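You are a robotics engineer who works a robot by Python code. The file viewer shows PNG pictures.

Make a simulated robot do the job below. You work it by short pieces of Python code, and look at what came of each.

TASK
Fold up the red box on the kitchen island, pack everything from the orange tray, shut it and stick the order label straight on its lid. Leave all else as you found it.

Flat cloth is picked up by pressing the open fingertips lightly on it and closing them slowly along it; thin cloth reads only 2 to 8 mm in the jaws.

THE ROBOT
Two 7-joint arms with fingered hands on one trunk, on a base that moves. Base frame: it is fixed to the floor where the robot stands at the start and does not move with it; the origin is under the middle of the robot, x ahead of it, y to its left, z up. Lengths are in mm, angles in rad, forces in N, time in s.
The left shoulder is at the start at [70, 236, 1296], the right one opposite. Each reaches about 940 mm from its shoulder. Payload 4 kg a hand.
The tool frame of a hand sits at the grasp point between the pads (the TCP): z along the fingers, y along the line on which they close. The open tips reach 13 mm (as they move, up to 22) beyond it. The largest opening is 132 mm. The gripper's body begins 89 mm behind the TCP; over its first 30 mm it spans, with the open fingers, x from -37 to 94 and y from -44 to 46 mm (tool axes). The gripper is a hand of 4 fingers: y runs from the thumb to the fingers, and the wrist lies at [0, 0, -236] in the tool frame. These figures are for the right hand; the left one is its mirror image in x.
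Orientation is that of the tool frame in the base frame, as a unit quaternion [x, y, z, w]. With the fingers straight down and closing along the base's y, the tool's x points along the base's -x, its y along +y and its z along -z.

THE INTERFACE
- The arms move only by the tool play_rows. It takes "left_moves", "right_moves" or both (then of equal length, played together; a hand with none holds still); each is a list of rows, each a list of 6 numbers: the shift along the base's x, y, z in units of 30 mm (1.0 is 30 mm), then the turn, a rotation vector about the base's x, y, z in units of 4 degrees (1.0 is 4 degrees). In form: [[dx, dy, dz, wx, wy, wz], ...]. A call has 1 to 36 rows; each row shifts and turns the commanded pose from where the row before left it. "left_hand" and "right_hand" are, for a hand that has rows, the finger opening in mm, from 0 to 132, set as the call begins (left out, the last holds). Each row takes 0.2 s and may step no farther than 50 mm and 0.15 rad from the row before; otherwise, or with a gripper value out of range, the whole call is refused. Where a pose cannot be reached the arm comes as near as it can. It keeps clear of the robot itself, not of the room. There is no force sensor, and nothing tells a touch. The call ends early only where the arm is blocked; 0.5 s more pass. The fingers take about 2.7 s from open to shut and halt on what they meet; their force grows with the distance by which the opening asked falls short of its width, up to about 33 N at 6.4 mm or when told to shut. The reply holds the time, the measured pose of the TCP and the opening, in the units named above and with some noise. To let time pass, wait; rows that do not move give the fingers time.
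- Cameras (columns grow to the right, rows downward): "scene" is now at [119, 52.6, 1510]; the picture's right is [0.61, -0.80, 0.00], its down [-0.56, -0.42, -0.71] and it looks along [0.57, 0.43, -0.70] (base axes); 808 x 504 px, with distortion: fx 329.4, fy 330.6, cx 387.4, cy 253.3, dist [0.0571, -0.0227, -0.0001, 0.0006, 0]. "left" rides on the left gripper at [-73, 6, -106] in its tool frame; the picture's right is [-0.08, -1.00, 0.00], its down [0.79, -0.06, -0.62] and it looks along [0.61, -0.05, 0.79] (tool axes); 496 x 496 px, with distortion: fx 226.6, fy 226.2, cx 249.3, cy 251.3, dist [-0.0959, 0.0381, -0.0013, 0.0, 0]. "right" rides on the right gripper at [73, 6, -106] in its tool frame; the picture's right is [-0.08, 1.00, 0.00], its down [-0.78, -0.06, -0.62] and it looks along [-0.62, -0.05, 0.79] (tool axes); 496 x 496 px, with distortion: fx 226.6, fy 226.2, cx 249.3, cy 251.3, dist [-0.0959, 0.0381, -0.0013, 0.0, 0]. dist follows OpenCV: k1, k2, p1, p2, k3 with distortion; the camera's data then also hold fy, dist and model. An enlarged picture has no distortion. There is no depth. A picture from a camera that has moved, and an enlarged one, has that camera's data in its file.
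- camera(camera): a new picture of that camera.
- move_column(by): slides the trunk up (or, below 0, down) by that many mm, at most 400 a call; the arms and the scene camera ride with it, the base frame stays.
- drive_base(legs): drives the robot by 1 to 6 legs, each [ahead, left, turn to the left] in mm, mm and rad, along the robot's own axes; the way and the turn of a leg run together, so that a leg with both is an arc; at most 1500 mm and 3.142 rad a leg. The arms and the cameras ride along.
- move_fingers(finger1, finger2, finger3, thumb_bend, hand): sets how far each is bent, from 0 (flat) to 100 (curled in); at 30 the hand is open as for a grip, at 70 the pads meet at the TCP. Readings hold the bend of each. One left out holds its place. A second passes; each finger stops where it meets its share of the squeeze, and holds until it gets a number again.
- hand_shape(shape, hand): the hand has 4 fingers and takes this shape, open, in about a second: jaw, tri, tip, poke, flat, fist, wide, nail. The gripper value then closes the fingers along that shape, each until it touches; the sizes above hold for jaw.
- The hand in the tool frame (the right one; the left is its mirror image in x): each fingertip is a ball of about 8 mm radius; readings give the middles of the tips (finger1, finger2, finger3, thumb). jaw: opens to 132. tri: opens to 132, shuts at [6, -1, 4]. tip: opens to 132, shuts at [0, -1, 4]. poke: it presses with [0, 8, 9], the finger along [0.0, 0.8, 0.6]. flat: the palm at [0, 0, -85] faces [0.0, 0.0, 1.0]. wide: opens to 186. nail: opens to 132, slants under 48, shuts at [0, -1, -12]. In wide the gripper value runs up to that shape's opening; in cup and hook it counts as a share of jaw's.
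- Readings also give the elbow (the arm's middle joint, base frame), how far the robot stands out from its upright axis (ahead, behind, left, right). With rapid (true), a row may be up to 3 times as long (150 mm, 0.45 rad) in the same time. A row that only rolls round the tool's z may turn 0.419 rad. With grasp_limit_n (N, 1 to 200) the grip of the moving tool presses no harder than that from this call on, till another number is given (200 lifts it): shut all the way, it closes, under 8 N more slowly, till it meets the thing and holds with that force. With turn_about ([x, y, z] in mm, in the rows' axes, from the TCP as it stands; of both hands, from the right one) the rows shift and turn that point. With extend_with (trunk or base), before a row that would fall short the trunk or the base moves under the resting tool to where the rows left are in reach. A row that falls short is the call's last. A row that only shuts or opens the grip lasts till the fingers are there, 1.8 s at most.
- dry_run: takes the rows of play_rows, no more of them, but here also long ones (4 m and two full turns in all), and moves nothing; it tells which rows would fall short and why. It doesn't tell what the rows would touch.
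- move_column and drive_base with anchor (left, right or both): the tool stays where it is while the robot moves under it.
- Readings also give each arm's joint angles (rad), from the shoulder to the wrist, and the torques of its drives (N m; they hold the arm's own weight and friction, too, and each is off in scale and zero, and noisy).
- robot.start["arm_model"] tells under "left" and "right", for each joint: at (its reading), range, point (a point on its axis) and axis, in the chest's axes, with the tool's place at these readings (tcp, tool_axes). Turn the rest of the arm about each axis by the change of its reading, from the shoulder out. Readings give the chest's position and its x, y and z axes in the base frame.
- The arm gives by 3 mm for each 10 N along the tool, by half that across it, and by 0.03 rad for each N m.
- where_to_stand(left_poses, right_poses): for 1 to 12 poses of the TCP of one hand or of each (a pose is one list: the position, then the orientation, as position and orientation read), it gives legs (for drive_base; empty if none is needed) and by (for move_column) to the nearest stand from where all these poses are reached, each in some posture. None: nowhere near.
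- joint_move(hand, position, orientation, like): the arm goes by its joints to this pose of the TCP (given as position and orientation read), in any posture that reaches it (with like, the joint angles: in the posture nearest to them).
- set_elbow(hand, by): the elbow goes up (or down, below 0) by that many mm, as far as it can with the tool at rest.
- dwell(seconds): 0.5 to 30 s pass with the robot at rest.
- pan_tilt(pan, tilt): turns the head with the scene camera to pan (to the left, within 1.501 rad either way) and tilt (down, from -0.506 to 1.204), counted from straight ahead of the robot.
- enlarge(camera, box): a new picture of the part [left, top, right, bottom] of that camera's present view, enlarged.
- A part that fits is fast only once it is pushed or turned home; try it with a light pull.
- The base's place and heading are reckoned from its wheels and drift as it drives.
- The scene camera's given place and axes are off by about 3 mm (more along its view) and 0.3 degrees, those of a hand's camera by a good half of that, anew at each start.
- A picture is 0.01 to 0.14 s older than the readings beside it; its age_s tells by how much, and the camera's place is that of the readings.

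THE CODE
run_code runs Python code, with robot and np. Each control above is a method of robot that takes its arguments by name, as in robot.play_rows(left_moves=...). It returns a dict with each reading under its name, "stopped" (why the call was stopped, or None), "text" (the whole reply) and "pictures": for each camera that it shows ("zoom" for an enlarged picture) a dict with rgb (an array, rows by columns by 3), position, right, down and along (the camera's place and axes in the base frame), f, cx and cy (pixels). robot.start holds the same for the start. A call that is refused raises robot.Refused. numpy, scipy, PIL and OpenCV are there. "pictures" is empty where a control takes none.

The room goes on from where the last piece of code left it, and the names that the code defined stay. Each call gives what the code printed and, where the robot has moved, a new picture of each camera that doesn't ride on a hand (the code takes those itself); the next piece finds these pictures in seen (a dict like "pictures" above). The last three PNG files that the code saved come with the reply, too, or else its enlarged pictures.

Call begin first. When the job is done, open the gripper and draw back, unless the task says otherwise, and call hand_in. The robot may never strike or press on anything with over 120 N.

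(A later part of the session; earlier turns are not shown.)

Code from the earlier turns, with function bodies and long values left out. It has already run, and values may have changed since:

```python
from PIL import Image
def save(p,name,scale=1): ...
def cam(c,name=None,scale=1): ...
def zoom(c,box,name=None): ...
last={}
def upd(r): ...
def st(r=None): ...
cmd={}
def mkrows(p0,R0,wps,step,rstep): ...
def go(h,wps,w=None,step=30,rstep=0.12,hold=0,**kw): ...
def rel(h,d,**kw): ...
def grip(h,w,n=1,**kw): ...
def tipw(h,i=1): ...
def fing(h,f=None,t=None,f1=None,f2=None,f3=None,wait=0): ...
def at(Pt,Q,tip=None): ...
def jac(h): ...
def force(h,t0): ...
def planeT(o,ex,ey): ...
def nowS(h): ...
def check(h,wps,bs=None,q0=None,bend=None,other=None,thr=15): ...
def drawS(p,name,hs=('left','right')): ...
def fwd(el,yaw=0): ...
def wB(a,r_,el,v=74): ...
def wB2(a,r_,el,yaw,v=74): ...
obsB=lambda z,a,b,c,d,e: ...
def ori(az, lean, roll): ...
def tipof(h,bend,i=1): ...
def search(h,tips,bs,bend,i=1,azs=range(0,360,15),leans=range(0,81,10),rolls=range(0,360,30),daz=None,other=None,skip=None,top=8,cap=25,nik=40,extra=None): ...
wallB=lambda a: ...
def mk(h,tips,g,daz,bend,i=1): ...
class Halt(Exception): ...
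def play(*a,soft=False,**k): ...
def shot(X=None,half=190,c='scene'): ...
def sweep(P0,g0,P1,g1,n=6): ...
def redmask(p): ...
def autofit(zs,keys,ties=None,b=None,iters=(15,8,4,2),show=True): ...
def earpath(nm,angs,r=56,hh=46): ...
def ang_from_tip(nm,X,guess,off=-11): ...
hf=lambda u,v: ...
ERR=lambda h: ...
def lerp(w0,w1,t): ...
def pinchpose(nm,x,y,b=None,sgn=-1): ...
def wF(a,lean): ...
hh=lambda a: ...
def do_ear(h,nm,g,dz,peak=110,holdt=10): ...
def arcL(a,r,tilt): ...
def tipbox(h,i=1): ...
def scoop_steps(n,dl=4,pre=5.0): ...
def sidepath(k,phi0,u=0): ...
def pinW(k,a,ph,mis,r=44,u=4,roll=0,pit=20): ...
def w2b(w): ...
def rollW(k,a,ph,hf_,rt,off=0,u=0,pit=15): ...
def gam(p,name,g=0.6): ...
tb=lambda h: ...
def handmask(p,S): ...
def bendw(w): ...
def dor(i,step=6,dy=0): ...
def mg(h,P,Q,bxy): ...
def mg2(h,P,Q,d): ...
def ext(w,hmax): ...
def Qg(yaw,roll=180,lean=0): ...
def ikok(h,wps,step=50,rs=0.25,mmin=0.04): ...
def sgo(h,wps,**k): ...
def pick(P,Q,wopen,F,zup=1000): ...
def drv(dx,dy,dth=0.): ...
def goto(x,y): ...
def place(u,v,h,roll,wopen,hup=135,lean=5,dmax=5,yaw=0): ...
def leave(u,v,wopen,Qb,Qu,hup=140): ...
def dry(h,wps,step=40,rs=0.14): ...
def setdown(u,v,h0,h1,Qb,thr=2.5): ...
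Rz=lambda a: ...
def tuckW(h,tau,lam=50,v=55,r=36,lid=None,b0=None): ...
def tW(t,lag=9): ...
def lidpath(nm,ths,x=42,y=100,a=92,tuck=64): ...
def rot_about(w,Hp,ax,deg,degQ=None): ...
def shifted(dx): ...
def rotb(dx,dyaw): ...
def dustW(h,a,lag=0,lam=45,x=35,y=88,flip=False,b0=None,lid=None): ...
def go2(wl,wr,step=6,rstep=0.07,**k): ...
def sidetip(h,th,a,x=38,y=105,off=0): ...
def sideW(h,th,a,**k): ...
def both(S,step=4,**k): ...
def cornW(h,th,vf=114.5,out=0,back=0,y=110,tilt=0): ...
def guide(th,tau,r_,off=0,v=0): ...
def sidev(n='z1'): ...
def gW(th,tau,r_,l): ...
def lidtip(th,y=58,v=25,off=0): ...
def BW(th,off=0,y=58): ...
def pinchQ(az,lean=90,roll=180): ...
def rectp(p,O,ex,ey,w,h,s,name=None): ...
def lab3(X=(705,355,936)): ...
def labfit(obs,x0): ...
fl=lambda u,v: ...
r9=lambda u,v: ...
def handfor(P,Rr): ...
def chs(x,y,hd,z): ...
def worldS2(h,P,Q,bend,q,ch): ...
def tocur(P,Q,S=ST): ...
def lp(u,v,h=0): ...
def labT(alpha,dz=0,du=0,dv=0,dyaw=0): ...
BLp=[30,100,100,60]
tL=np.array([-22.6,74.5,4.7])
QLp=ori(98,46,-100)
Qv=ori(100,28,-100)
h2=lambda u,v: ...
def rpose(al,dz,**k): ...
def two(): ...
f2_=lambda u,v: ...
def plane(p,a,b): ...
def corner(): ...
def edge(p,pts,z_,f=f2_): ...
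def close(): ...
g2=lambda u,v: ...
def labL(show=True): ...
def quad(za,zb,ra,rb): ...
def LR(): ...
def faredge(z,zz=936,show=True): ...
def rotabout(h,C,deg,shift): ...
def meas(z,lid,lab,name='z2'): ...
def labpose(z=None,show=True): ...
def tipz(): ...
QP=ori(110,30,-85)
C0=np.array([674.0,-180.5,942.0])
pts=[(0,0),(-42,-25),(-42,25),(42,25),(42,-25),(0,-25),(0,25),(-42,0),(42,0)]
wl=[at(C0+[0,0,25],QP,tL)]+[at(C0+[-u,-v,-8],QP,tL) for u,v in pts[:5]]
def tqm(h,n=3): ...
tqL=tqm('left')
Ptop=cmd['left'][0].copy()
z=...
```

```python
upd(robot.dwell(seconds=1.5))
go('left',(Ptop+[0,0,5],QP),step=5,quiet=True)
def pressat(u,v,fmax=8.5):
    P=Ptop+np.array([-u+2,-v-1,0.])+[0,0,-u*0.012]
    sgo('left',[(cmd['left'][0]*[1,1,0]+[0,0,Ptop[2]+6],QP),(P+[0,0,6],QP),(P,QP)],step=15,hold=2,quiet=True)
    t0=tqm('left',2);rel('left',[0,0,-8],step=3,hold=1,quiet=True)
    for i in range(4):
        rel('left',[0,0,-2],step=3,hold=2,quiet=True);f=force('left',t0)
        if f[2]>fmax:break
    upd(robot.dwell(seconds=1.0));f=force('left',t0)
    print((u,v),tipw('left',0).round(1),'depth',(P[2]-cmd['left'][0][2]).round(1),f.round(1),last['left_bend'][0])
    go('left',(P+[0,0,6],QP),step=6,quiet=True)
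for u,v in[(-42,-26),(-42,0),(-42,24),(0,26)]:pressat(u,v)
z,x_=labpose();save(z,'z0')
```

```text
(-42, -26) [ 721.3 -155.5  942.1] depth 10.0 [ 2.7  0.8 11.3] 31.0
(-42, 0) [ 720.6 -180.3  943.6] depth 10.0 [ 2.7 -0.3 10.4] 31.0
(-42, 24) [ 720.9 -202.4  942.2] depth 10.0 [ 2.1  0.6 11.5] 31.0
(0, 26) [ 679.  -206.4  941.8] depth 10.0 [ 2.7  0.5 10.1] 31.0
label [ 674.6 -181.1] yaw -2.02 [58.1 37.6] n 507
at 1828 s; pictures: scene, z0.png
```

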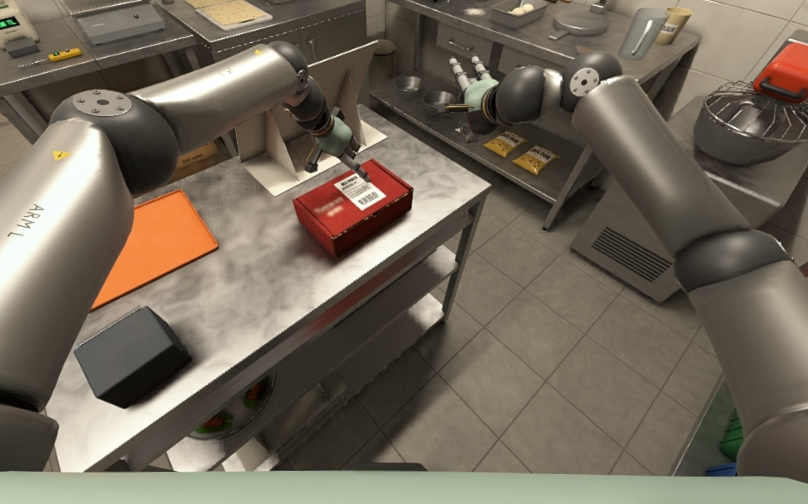

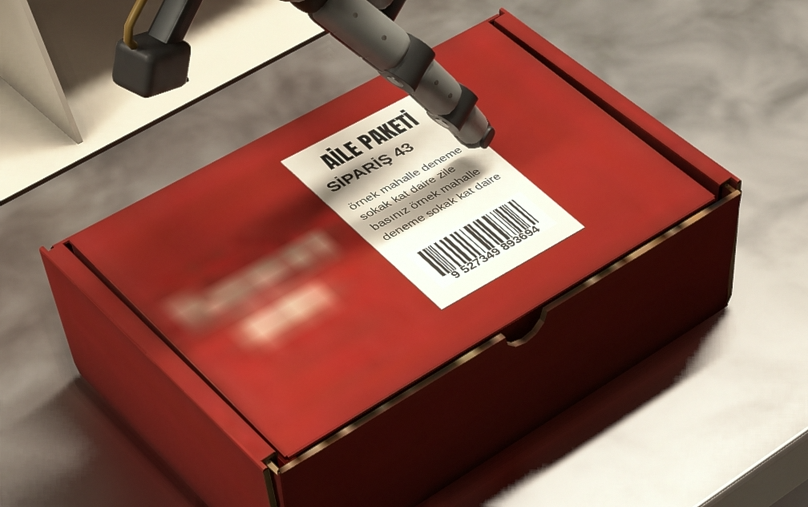

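```python
for u,v in[(46,26),(46,0),(46,-26),(2,-26),(2,0)]:pressat(u,v)
z,x_=labpose();save(z,'z0')
```

```text
(46, 26) [ 633.5 -206.3  939.5] depth 10.0 [1.9 0.9 8.3] 31.0
(46, 0) [ 632.9 -181.1  940.4] depth 10.0 [2.  1.4 9.2] 31.0
(46, -26) [ 633.3 -156.6  939.7] depth 12.0 [ 2.7 -0.1 10. ] 31.0
(2, -26) [ 679.2 -154.7  941.6] depth 10.0 [ 1.9  2.7 11.4] 31.0
(2, 0) [ 677.  -180.   943.2] depth 10.0 [ 1.9  2.6 12.5] 31.0
label [ 674.6 -181.3] yaw -2.22 [58.1 37.7] n 540
at 1858 s; pictures: scene, z0.png
```

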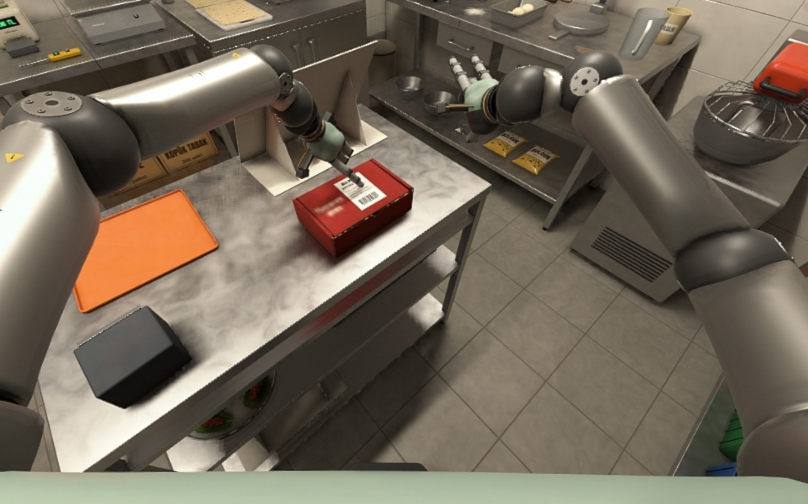

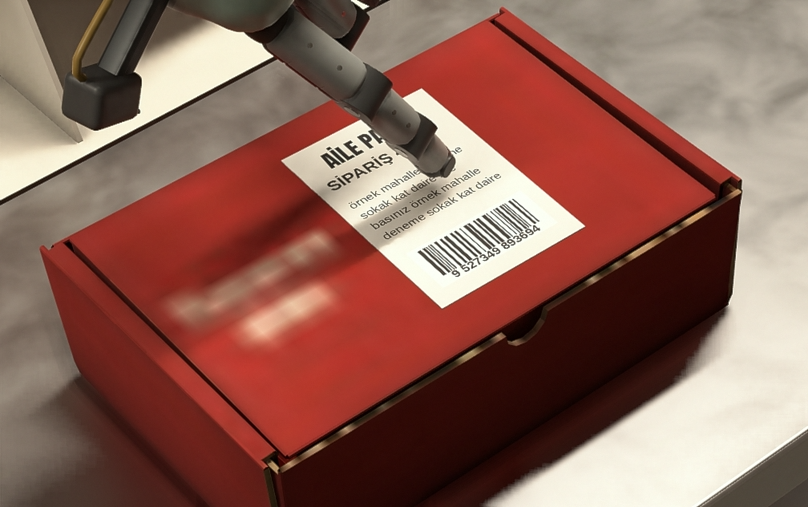

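```python
T=np.array([717,-226.,950])
sgo('left',[at(tipw('left',0)+[0,0,8],QP,tL),at(T+[0,0,8],QLp,tL),at(T,QLp,tL)],step=10,rstep=0.06,hold=2,quiet=True)
tp=np.mean([(grip('left',None,quiet=True),tipw('left',0))[1] for _ in range(3)],0)
rel('left',np.array([717,-226,945])-tp,step=3,hold=2,quiet=True);tqL=tqm('left')
rel('left',[0,0,-3.2],step=2,hold=2,quiet=True);print(tipw('left',0).round(1),force('left',tqL).round(1));ims=[tipz()]
for i in range(6):
    rel('left',[0,2.2,0],step=3,hold=2,quiet=True);print(tipw('left',0).round(1),force('left',tqL).round(1),end=' ');z,x_=labpose()
    if abs(x_[1]+181.3)>1.5:break
ims.append(tipz());Image.fromarray(np.vstack(ims)).save('z1.png')
```

```text
[ 716.3 -226.8  942.3] [0.  0.8 2. ]
[ 715.4 -226.   941.5] [ 0.9 -2.4  1. ] label [ 674.6 -181.2] yaw -2.11 [58.2 37.6] n 546
[ 714.8 -224.   940.7] [-1.4  1.6  2.5] label [ 674.5 -181.4] yaw -2.13 [58.1 37.6] n 540
[ 714.6 -220.8  942.9] [-1.4  2.3  2.8] label [ 674.5 -181.3] yaw -2.14 [58.1 37.6] n 528
[ 713.9 -219.8  942. ] [-0.6  1.7  2.3] label [ 674.5 -181.3] yaw -2.08 [58.1 37.6] n 530
[ 714.1 -216.1  942.1] [-1.3  2.6  2.8] label [ 674.5 -181.3] yaw -2.09 [58.1 37.6] n 524
[ 713.8 -214.9  942.2] [0.  0.8 1.5] label [ 674.5 -181.3] yaw -2.10 [58.1 37.6] n 526
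at 1869 s; pictures: scene, z1.png
```

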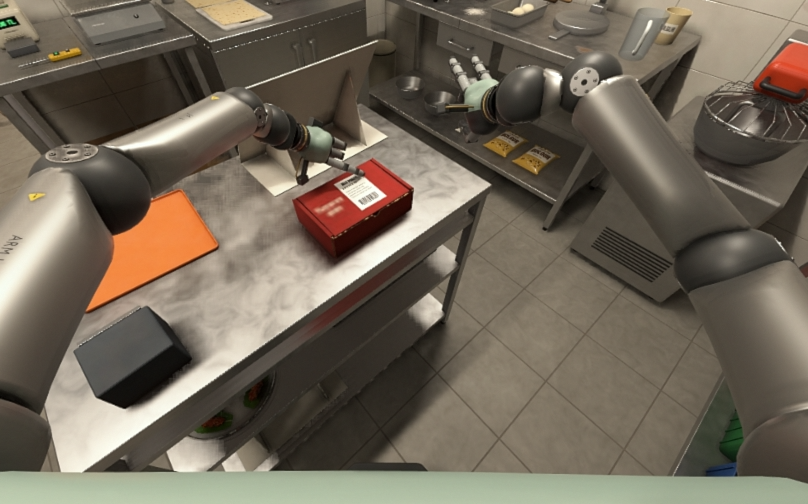

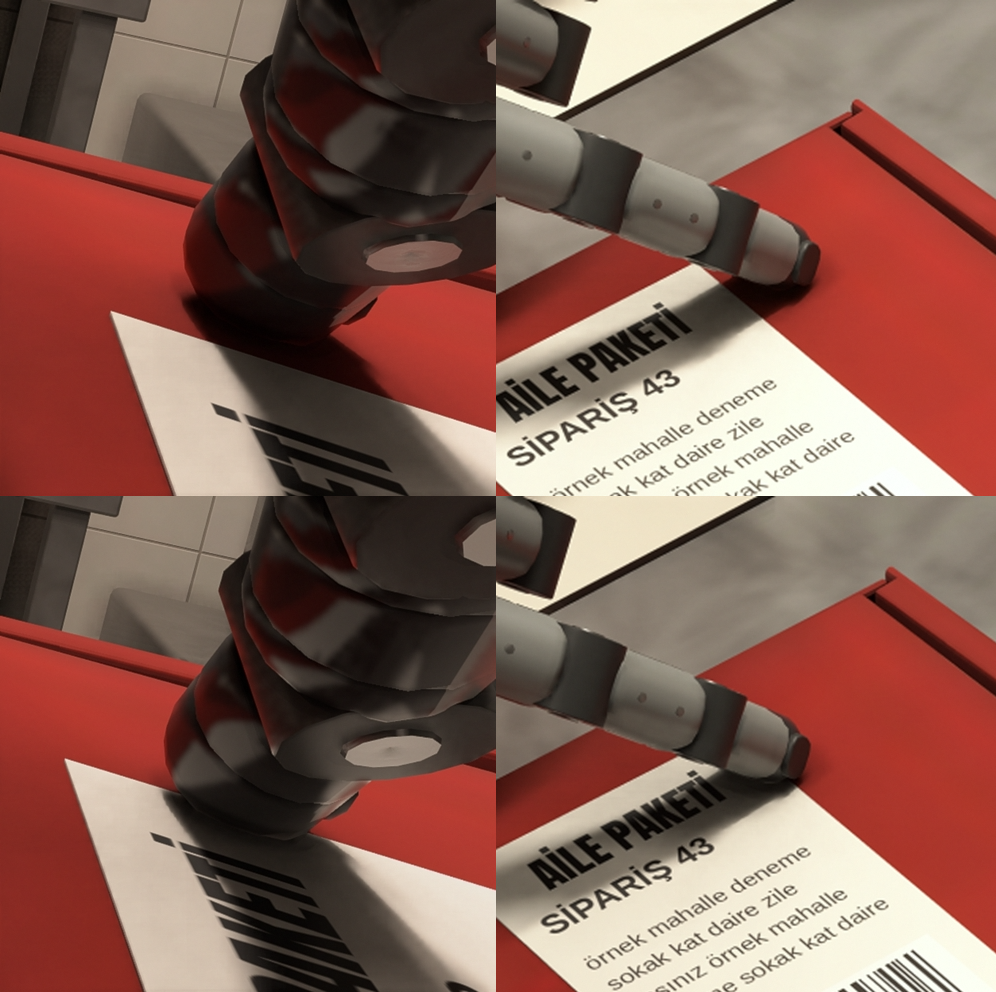

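```python
for i in range(3):
    rel('left',[0,3,0],step=3,hold=2,quiet=True);print(tipw('left',0).round(1),force('left',tqL).round(1),end=' ');z,x_=labpose()
rel('left',[0,0,25],step=5,quiet=True)
wv=[(np.array([790,-100,1100.]),Qv)]
check('left',wv,thr=40,other=nowS('right'),bend=BLp);sgo('left',wv,step=15,hold=2)
z,x_=labpose();save(z,'z0')
zl=zoom('left',[0,0,260,260]);save(zl,'z1',2)
```

```text
[ 713.7 -211.9  943. ] [-0.4  1.7  3. ] label [ 674.5 -181.3] yaw -2.15 [58.1 37.6] n 523
[ 712.6 -208.1  942.2] [-1.3  1.6  3.4] label [ 674.4 -181.3] yaw -2.14 [58.1 37.6] n 516
[ 715.9 -205.7  941.9] [-0.8  1.2  2.2] label [ 674.5 -181.3] yaw -2.15 [58.1 37.6] n 507
0 [ 790. -100. 1100.] ik0/0.00 [ 1.81  0.44 -1.75  0.86 -1.16  0.33  0.02] m0.31 | 
t=1875.8 stopped=None
 left p=[789.6, -100.2, 1096.8] y=[-0.94 -0.32  0.08] z=[ 0.08 -0.46 -0.88] w=85.6 fingers
 right p=[558.9, -381.6, 1099.3] y=[ 0.5  -0.29  0.82] z=[ 0.71 -0.41 -0.57] w=105.2 fingers
   left err [-0.4 -0.2 -3.2] [ 0.3 -0.1 -0.2] q [ 1.81  0.45 -1.74  0.87 -1.17  0.3   0.02]
label [ 674.5 -181.3] yaw -2.19 [58.2 37.7] n 578
at 1876 s; pictures: scene, z0.png, z1.png
```

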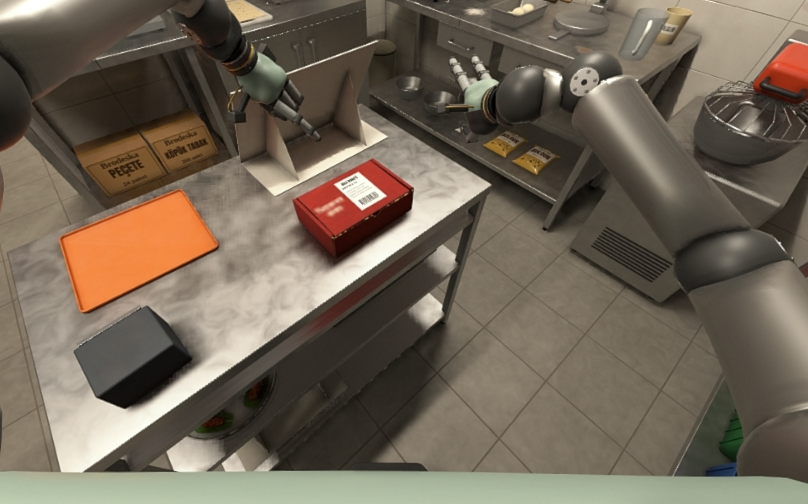

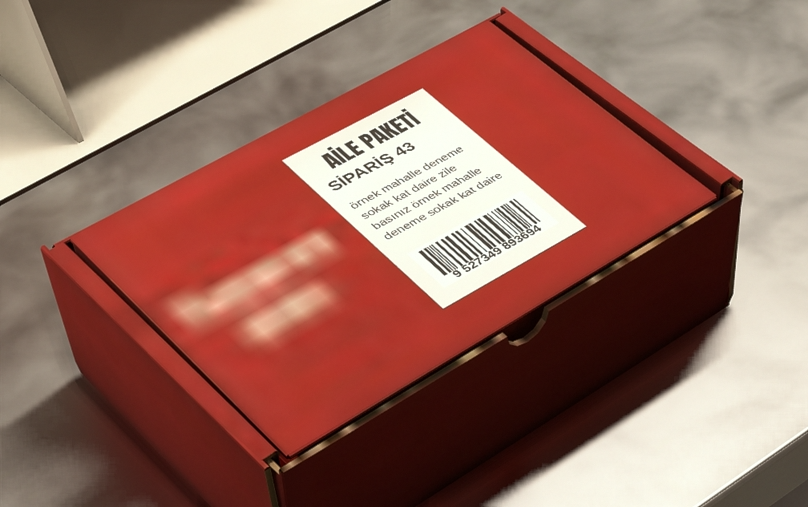

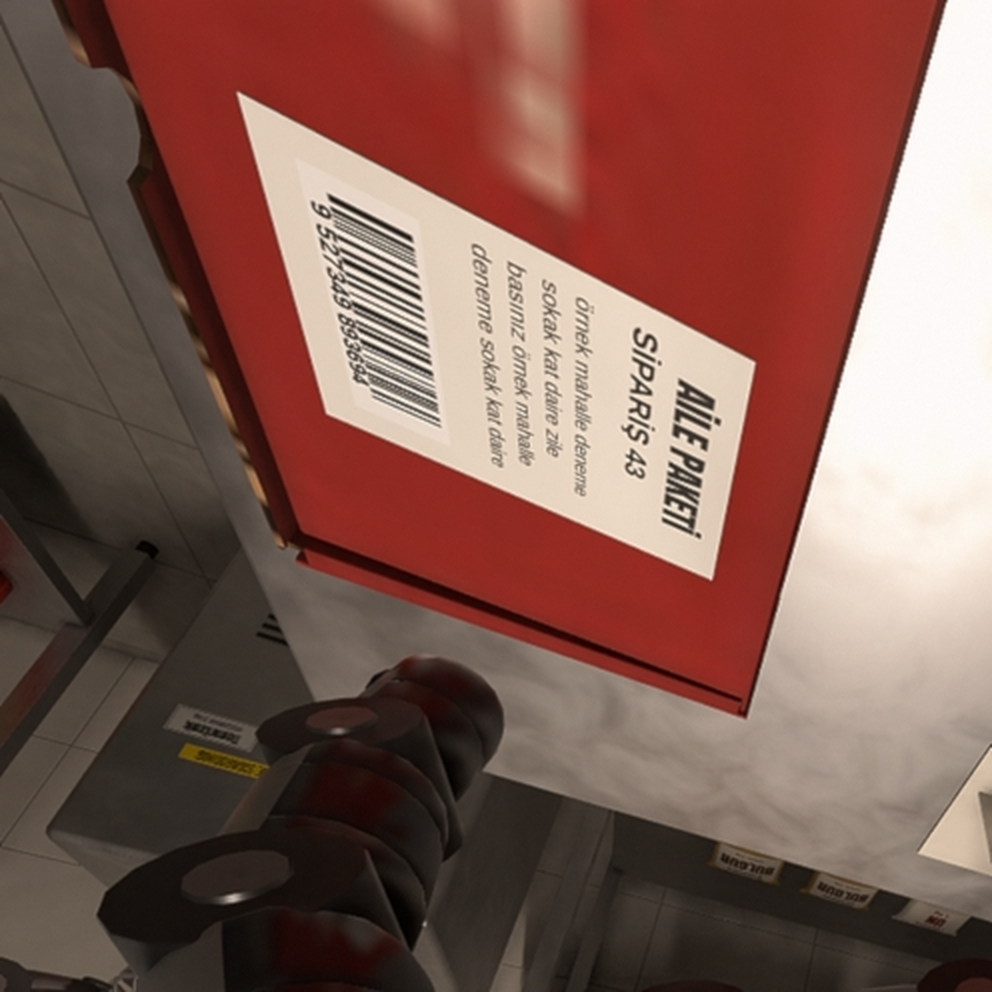

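```python
wl=[(np.array([690,120,1200.]),ori(125,50,-100))]
wr=[(np.array([440,-400,1150.]),ori(150,55,180))]
check('left',mkrows(*cmd['left'],wl,80,0.3),thr=50,other=nowS('right'),bend=BLp);check('right',mkrows(*cmd['right'],wr,80,0.3),thr=50)
sgo('left',wl,step=25,quiet=True);sgo('right',wr,step=25,quiet=True)
fing('left',t=20,wait=0.5);fing('left',f=30,wait=2)
fing('right',f=30,t=30,wait=1)
for h in('left','right'):upd(robot.hand_shape(shape='jaw',hand=h))
upd(robot.dwell(seconds=8));st()
z,x_=labpose();save(z,'z0')
meas(z,[(69,241),(494,19),(720,195),(284,457)],[(282,160),(423,88),(586,228),(442,308)])
ps=cam('scene','s',1.5)
```

```text
0 [ 765.  -45. 1125.] ik0/0.00 [ 1.81  0.76 -1.59  1.38 -1.15  0.08  0.28] m0.31 | 
1 [ 740.   10. 1150.] ik0/0.00 [ 1.82  0.99 -1.52  1.74 -1.15 -0.05  0.49] m0.31 | 
2 [ 715.   65. 1175.] ik0/0.00 [ 1.85  1.19 -1.47  2.02 -1.17 -0.14  0.67] m0.30 | 
3 [ 690.  120. 1200.] ik0/0.00 [ 1.9   1.37 -1.42  2.26 -1.21 -0.19  0.84] m0.25 | 
0 [ 500. -390. 1125.] ik0/0.00 [ 1.08  0.67 -0.68  1.65 -1.13 -0.77  1.69] m0.33 | 
1 [ 440. -400. 1150.] ik0/0.00 [ 1.06  0.8  -0.58  1.79 -1.27 -0.68  1.79] m0.20 | 
left bend [31.0, 100.0, 100.0, 31.0] [[-22.8, 72.3, 5.1], [-0.1, -21.6, -43.4], [22.6, -22.2, -44.5], [0.6, -87.8, -3.1]]
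left bend [30.0, 34.0, 33.0, 26.0] [[-23.0, 73.6, 4.3], [-0.4, 66.7, 6.6], [23.1, 69.0, 6.4], [-0.2, -86.2, -1.6]]
right bend [30.0, 30.0, 30.0, 30.0] [[22.8, 74.2, 4.7], [0.6, 73.3, 5.0], [-22.8, 74.0, 5.1], [-0.6, -76.2, 2.4]]
t=1898.5 stopped=None
 left p=[689.3, 119.1, 1199.0] y=[-0.75 -0.65  0.13] z=[ 0.43 -0.63 -0.65] w=131.8 jaw
 right p=[442.0, -401.8, 1149.5] y=[ 0.5  -0.29  0.82] z=[ 0.71 -0.41 -0.57] w=131.1 jaw
label [ 674.6 -181.4] yaw -2.21 [58.2 37.7] n 591
[[-16.6 -61.4]
 [ 58.  -59.9]
 [ 55.8  55.9]
 [-18.3  53.8]] centre [19.7 -2.9]
angles [1.11, 1.11, 1.65, 0.85]
at 1898 s; pictures: scene, z0.png, z2.png, s.png
```

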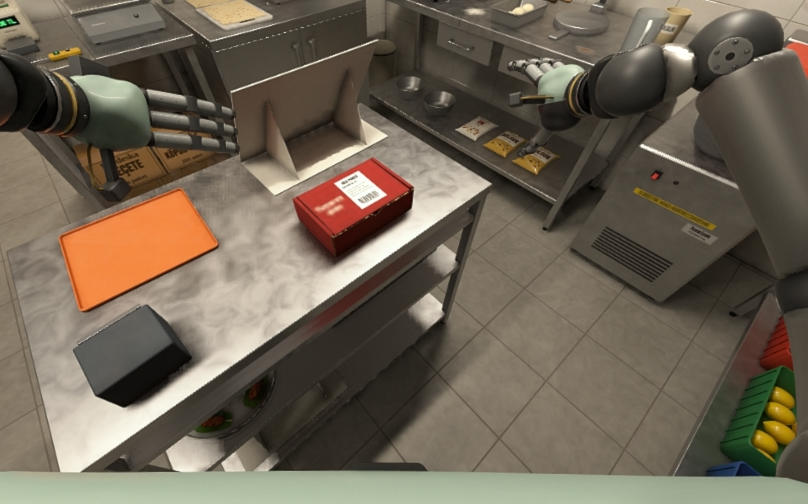

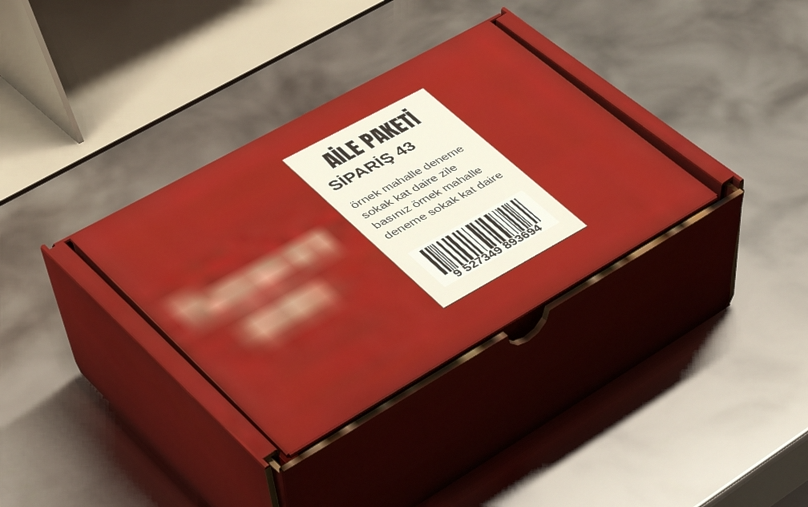

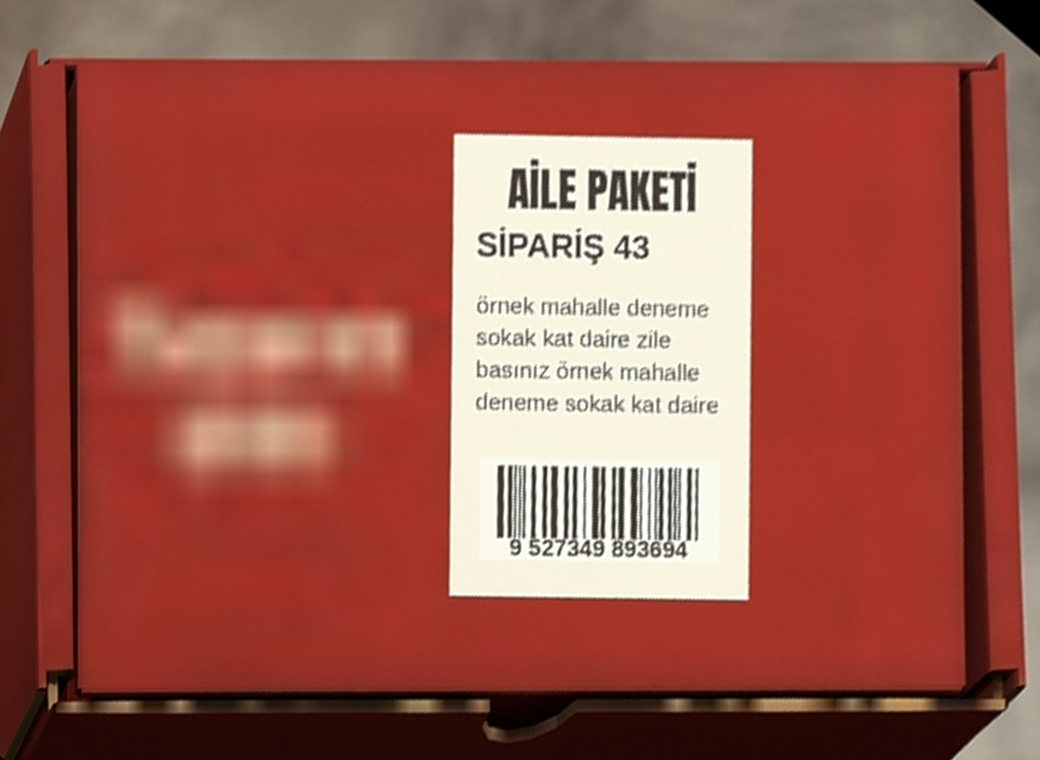

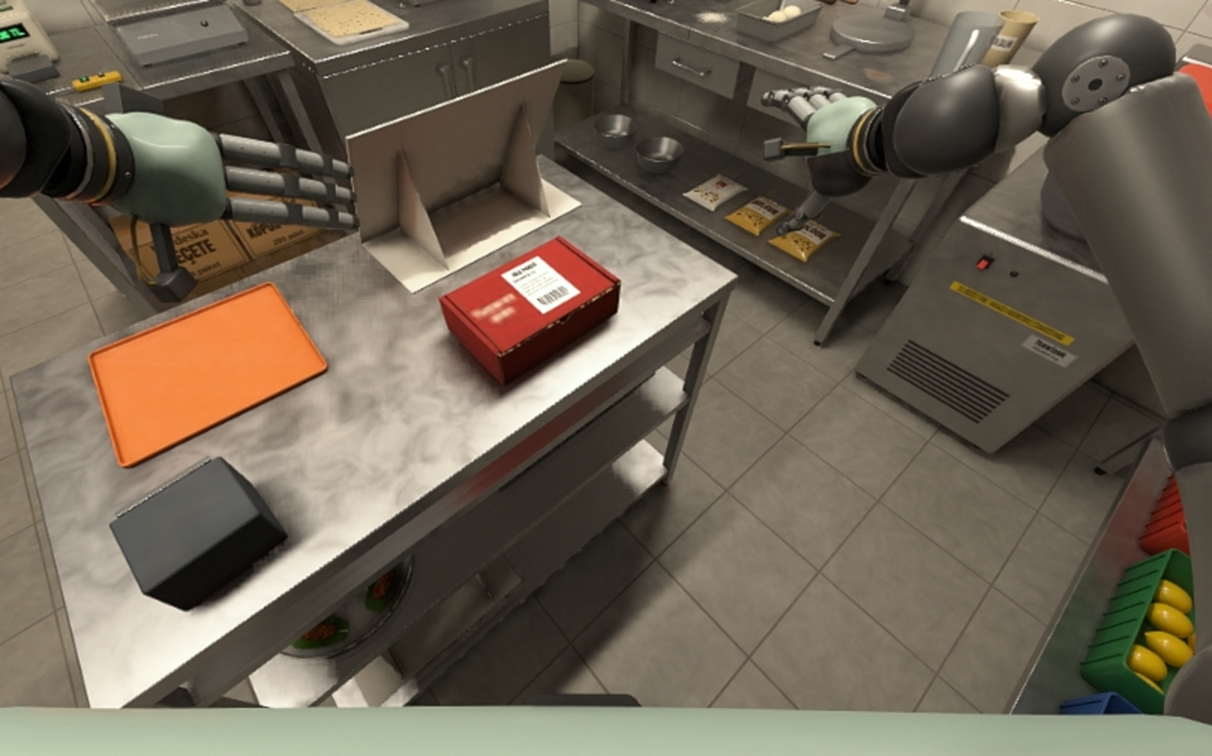

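Request:
hand_in()

```text
Handed in.
```

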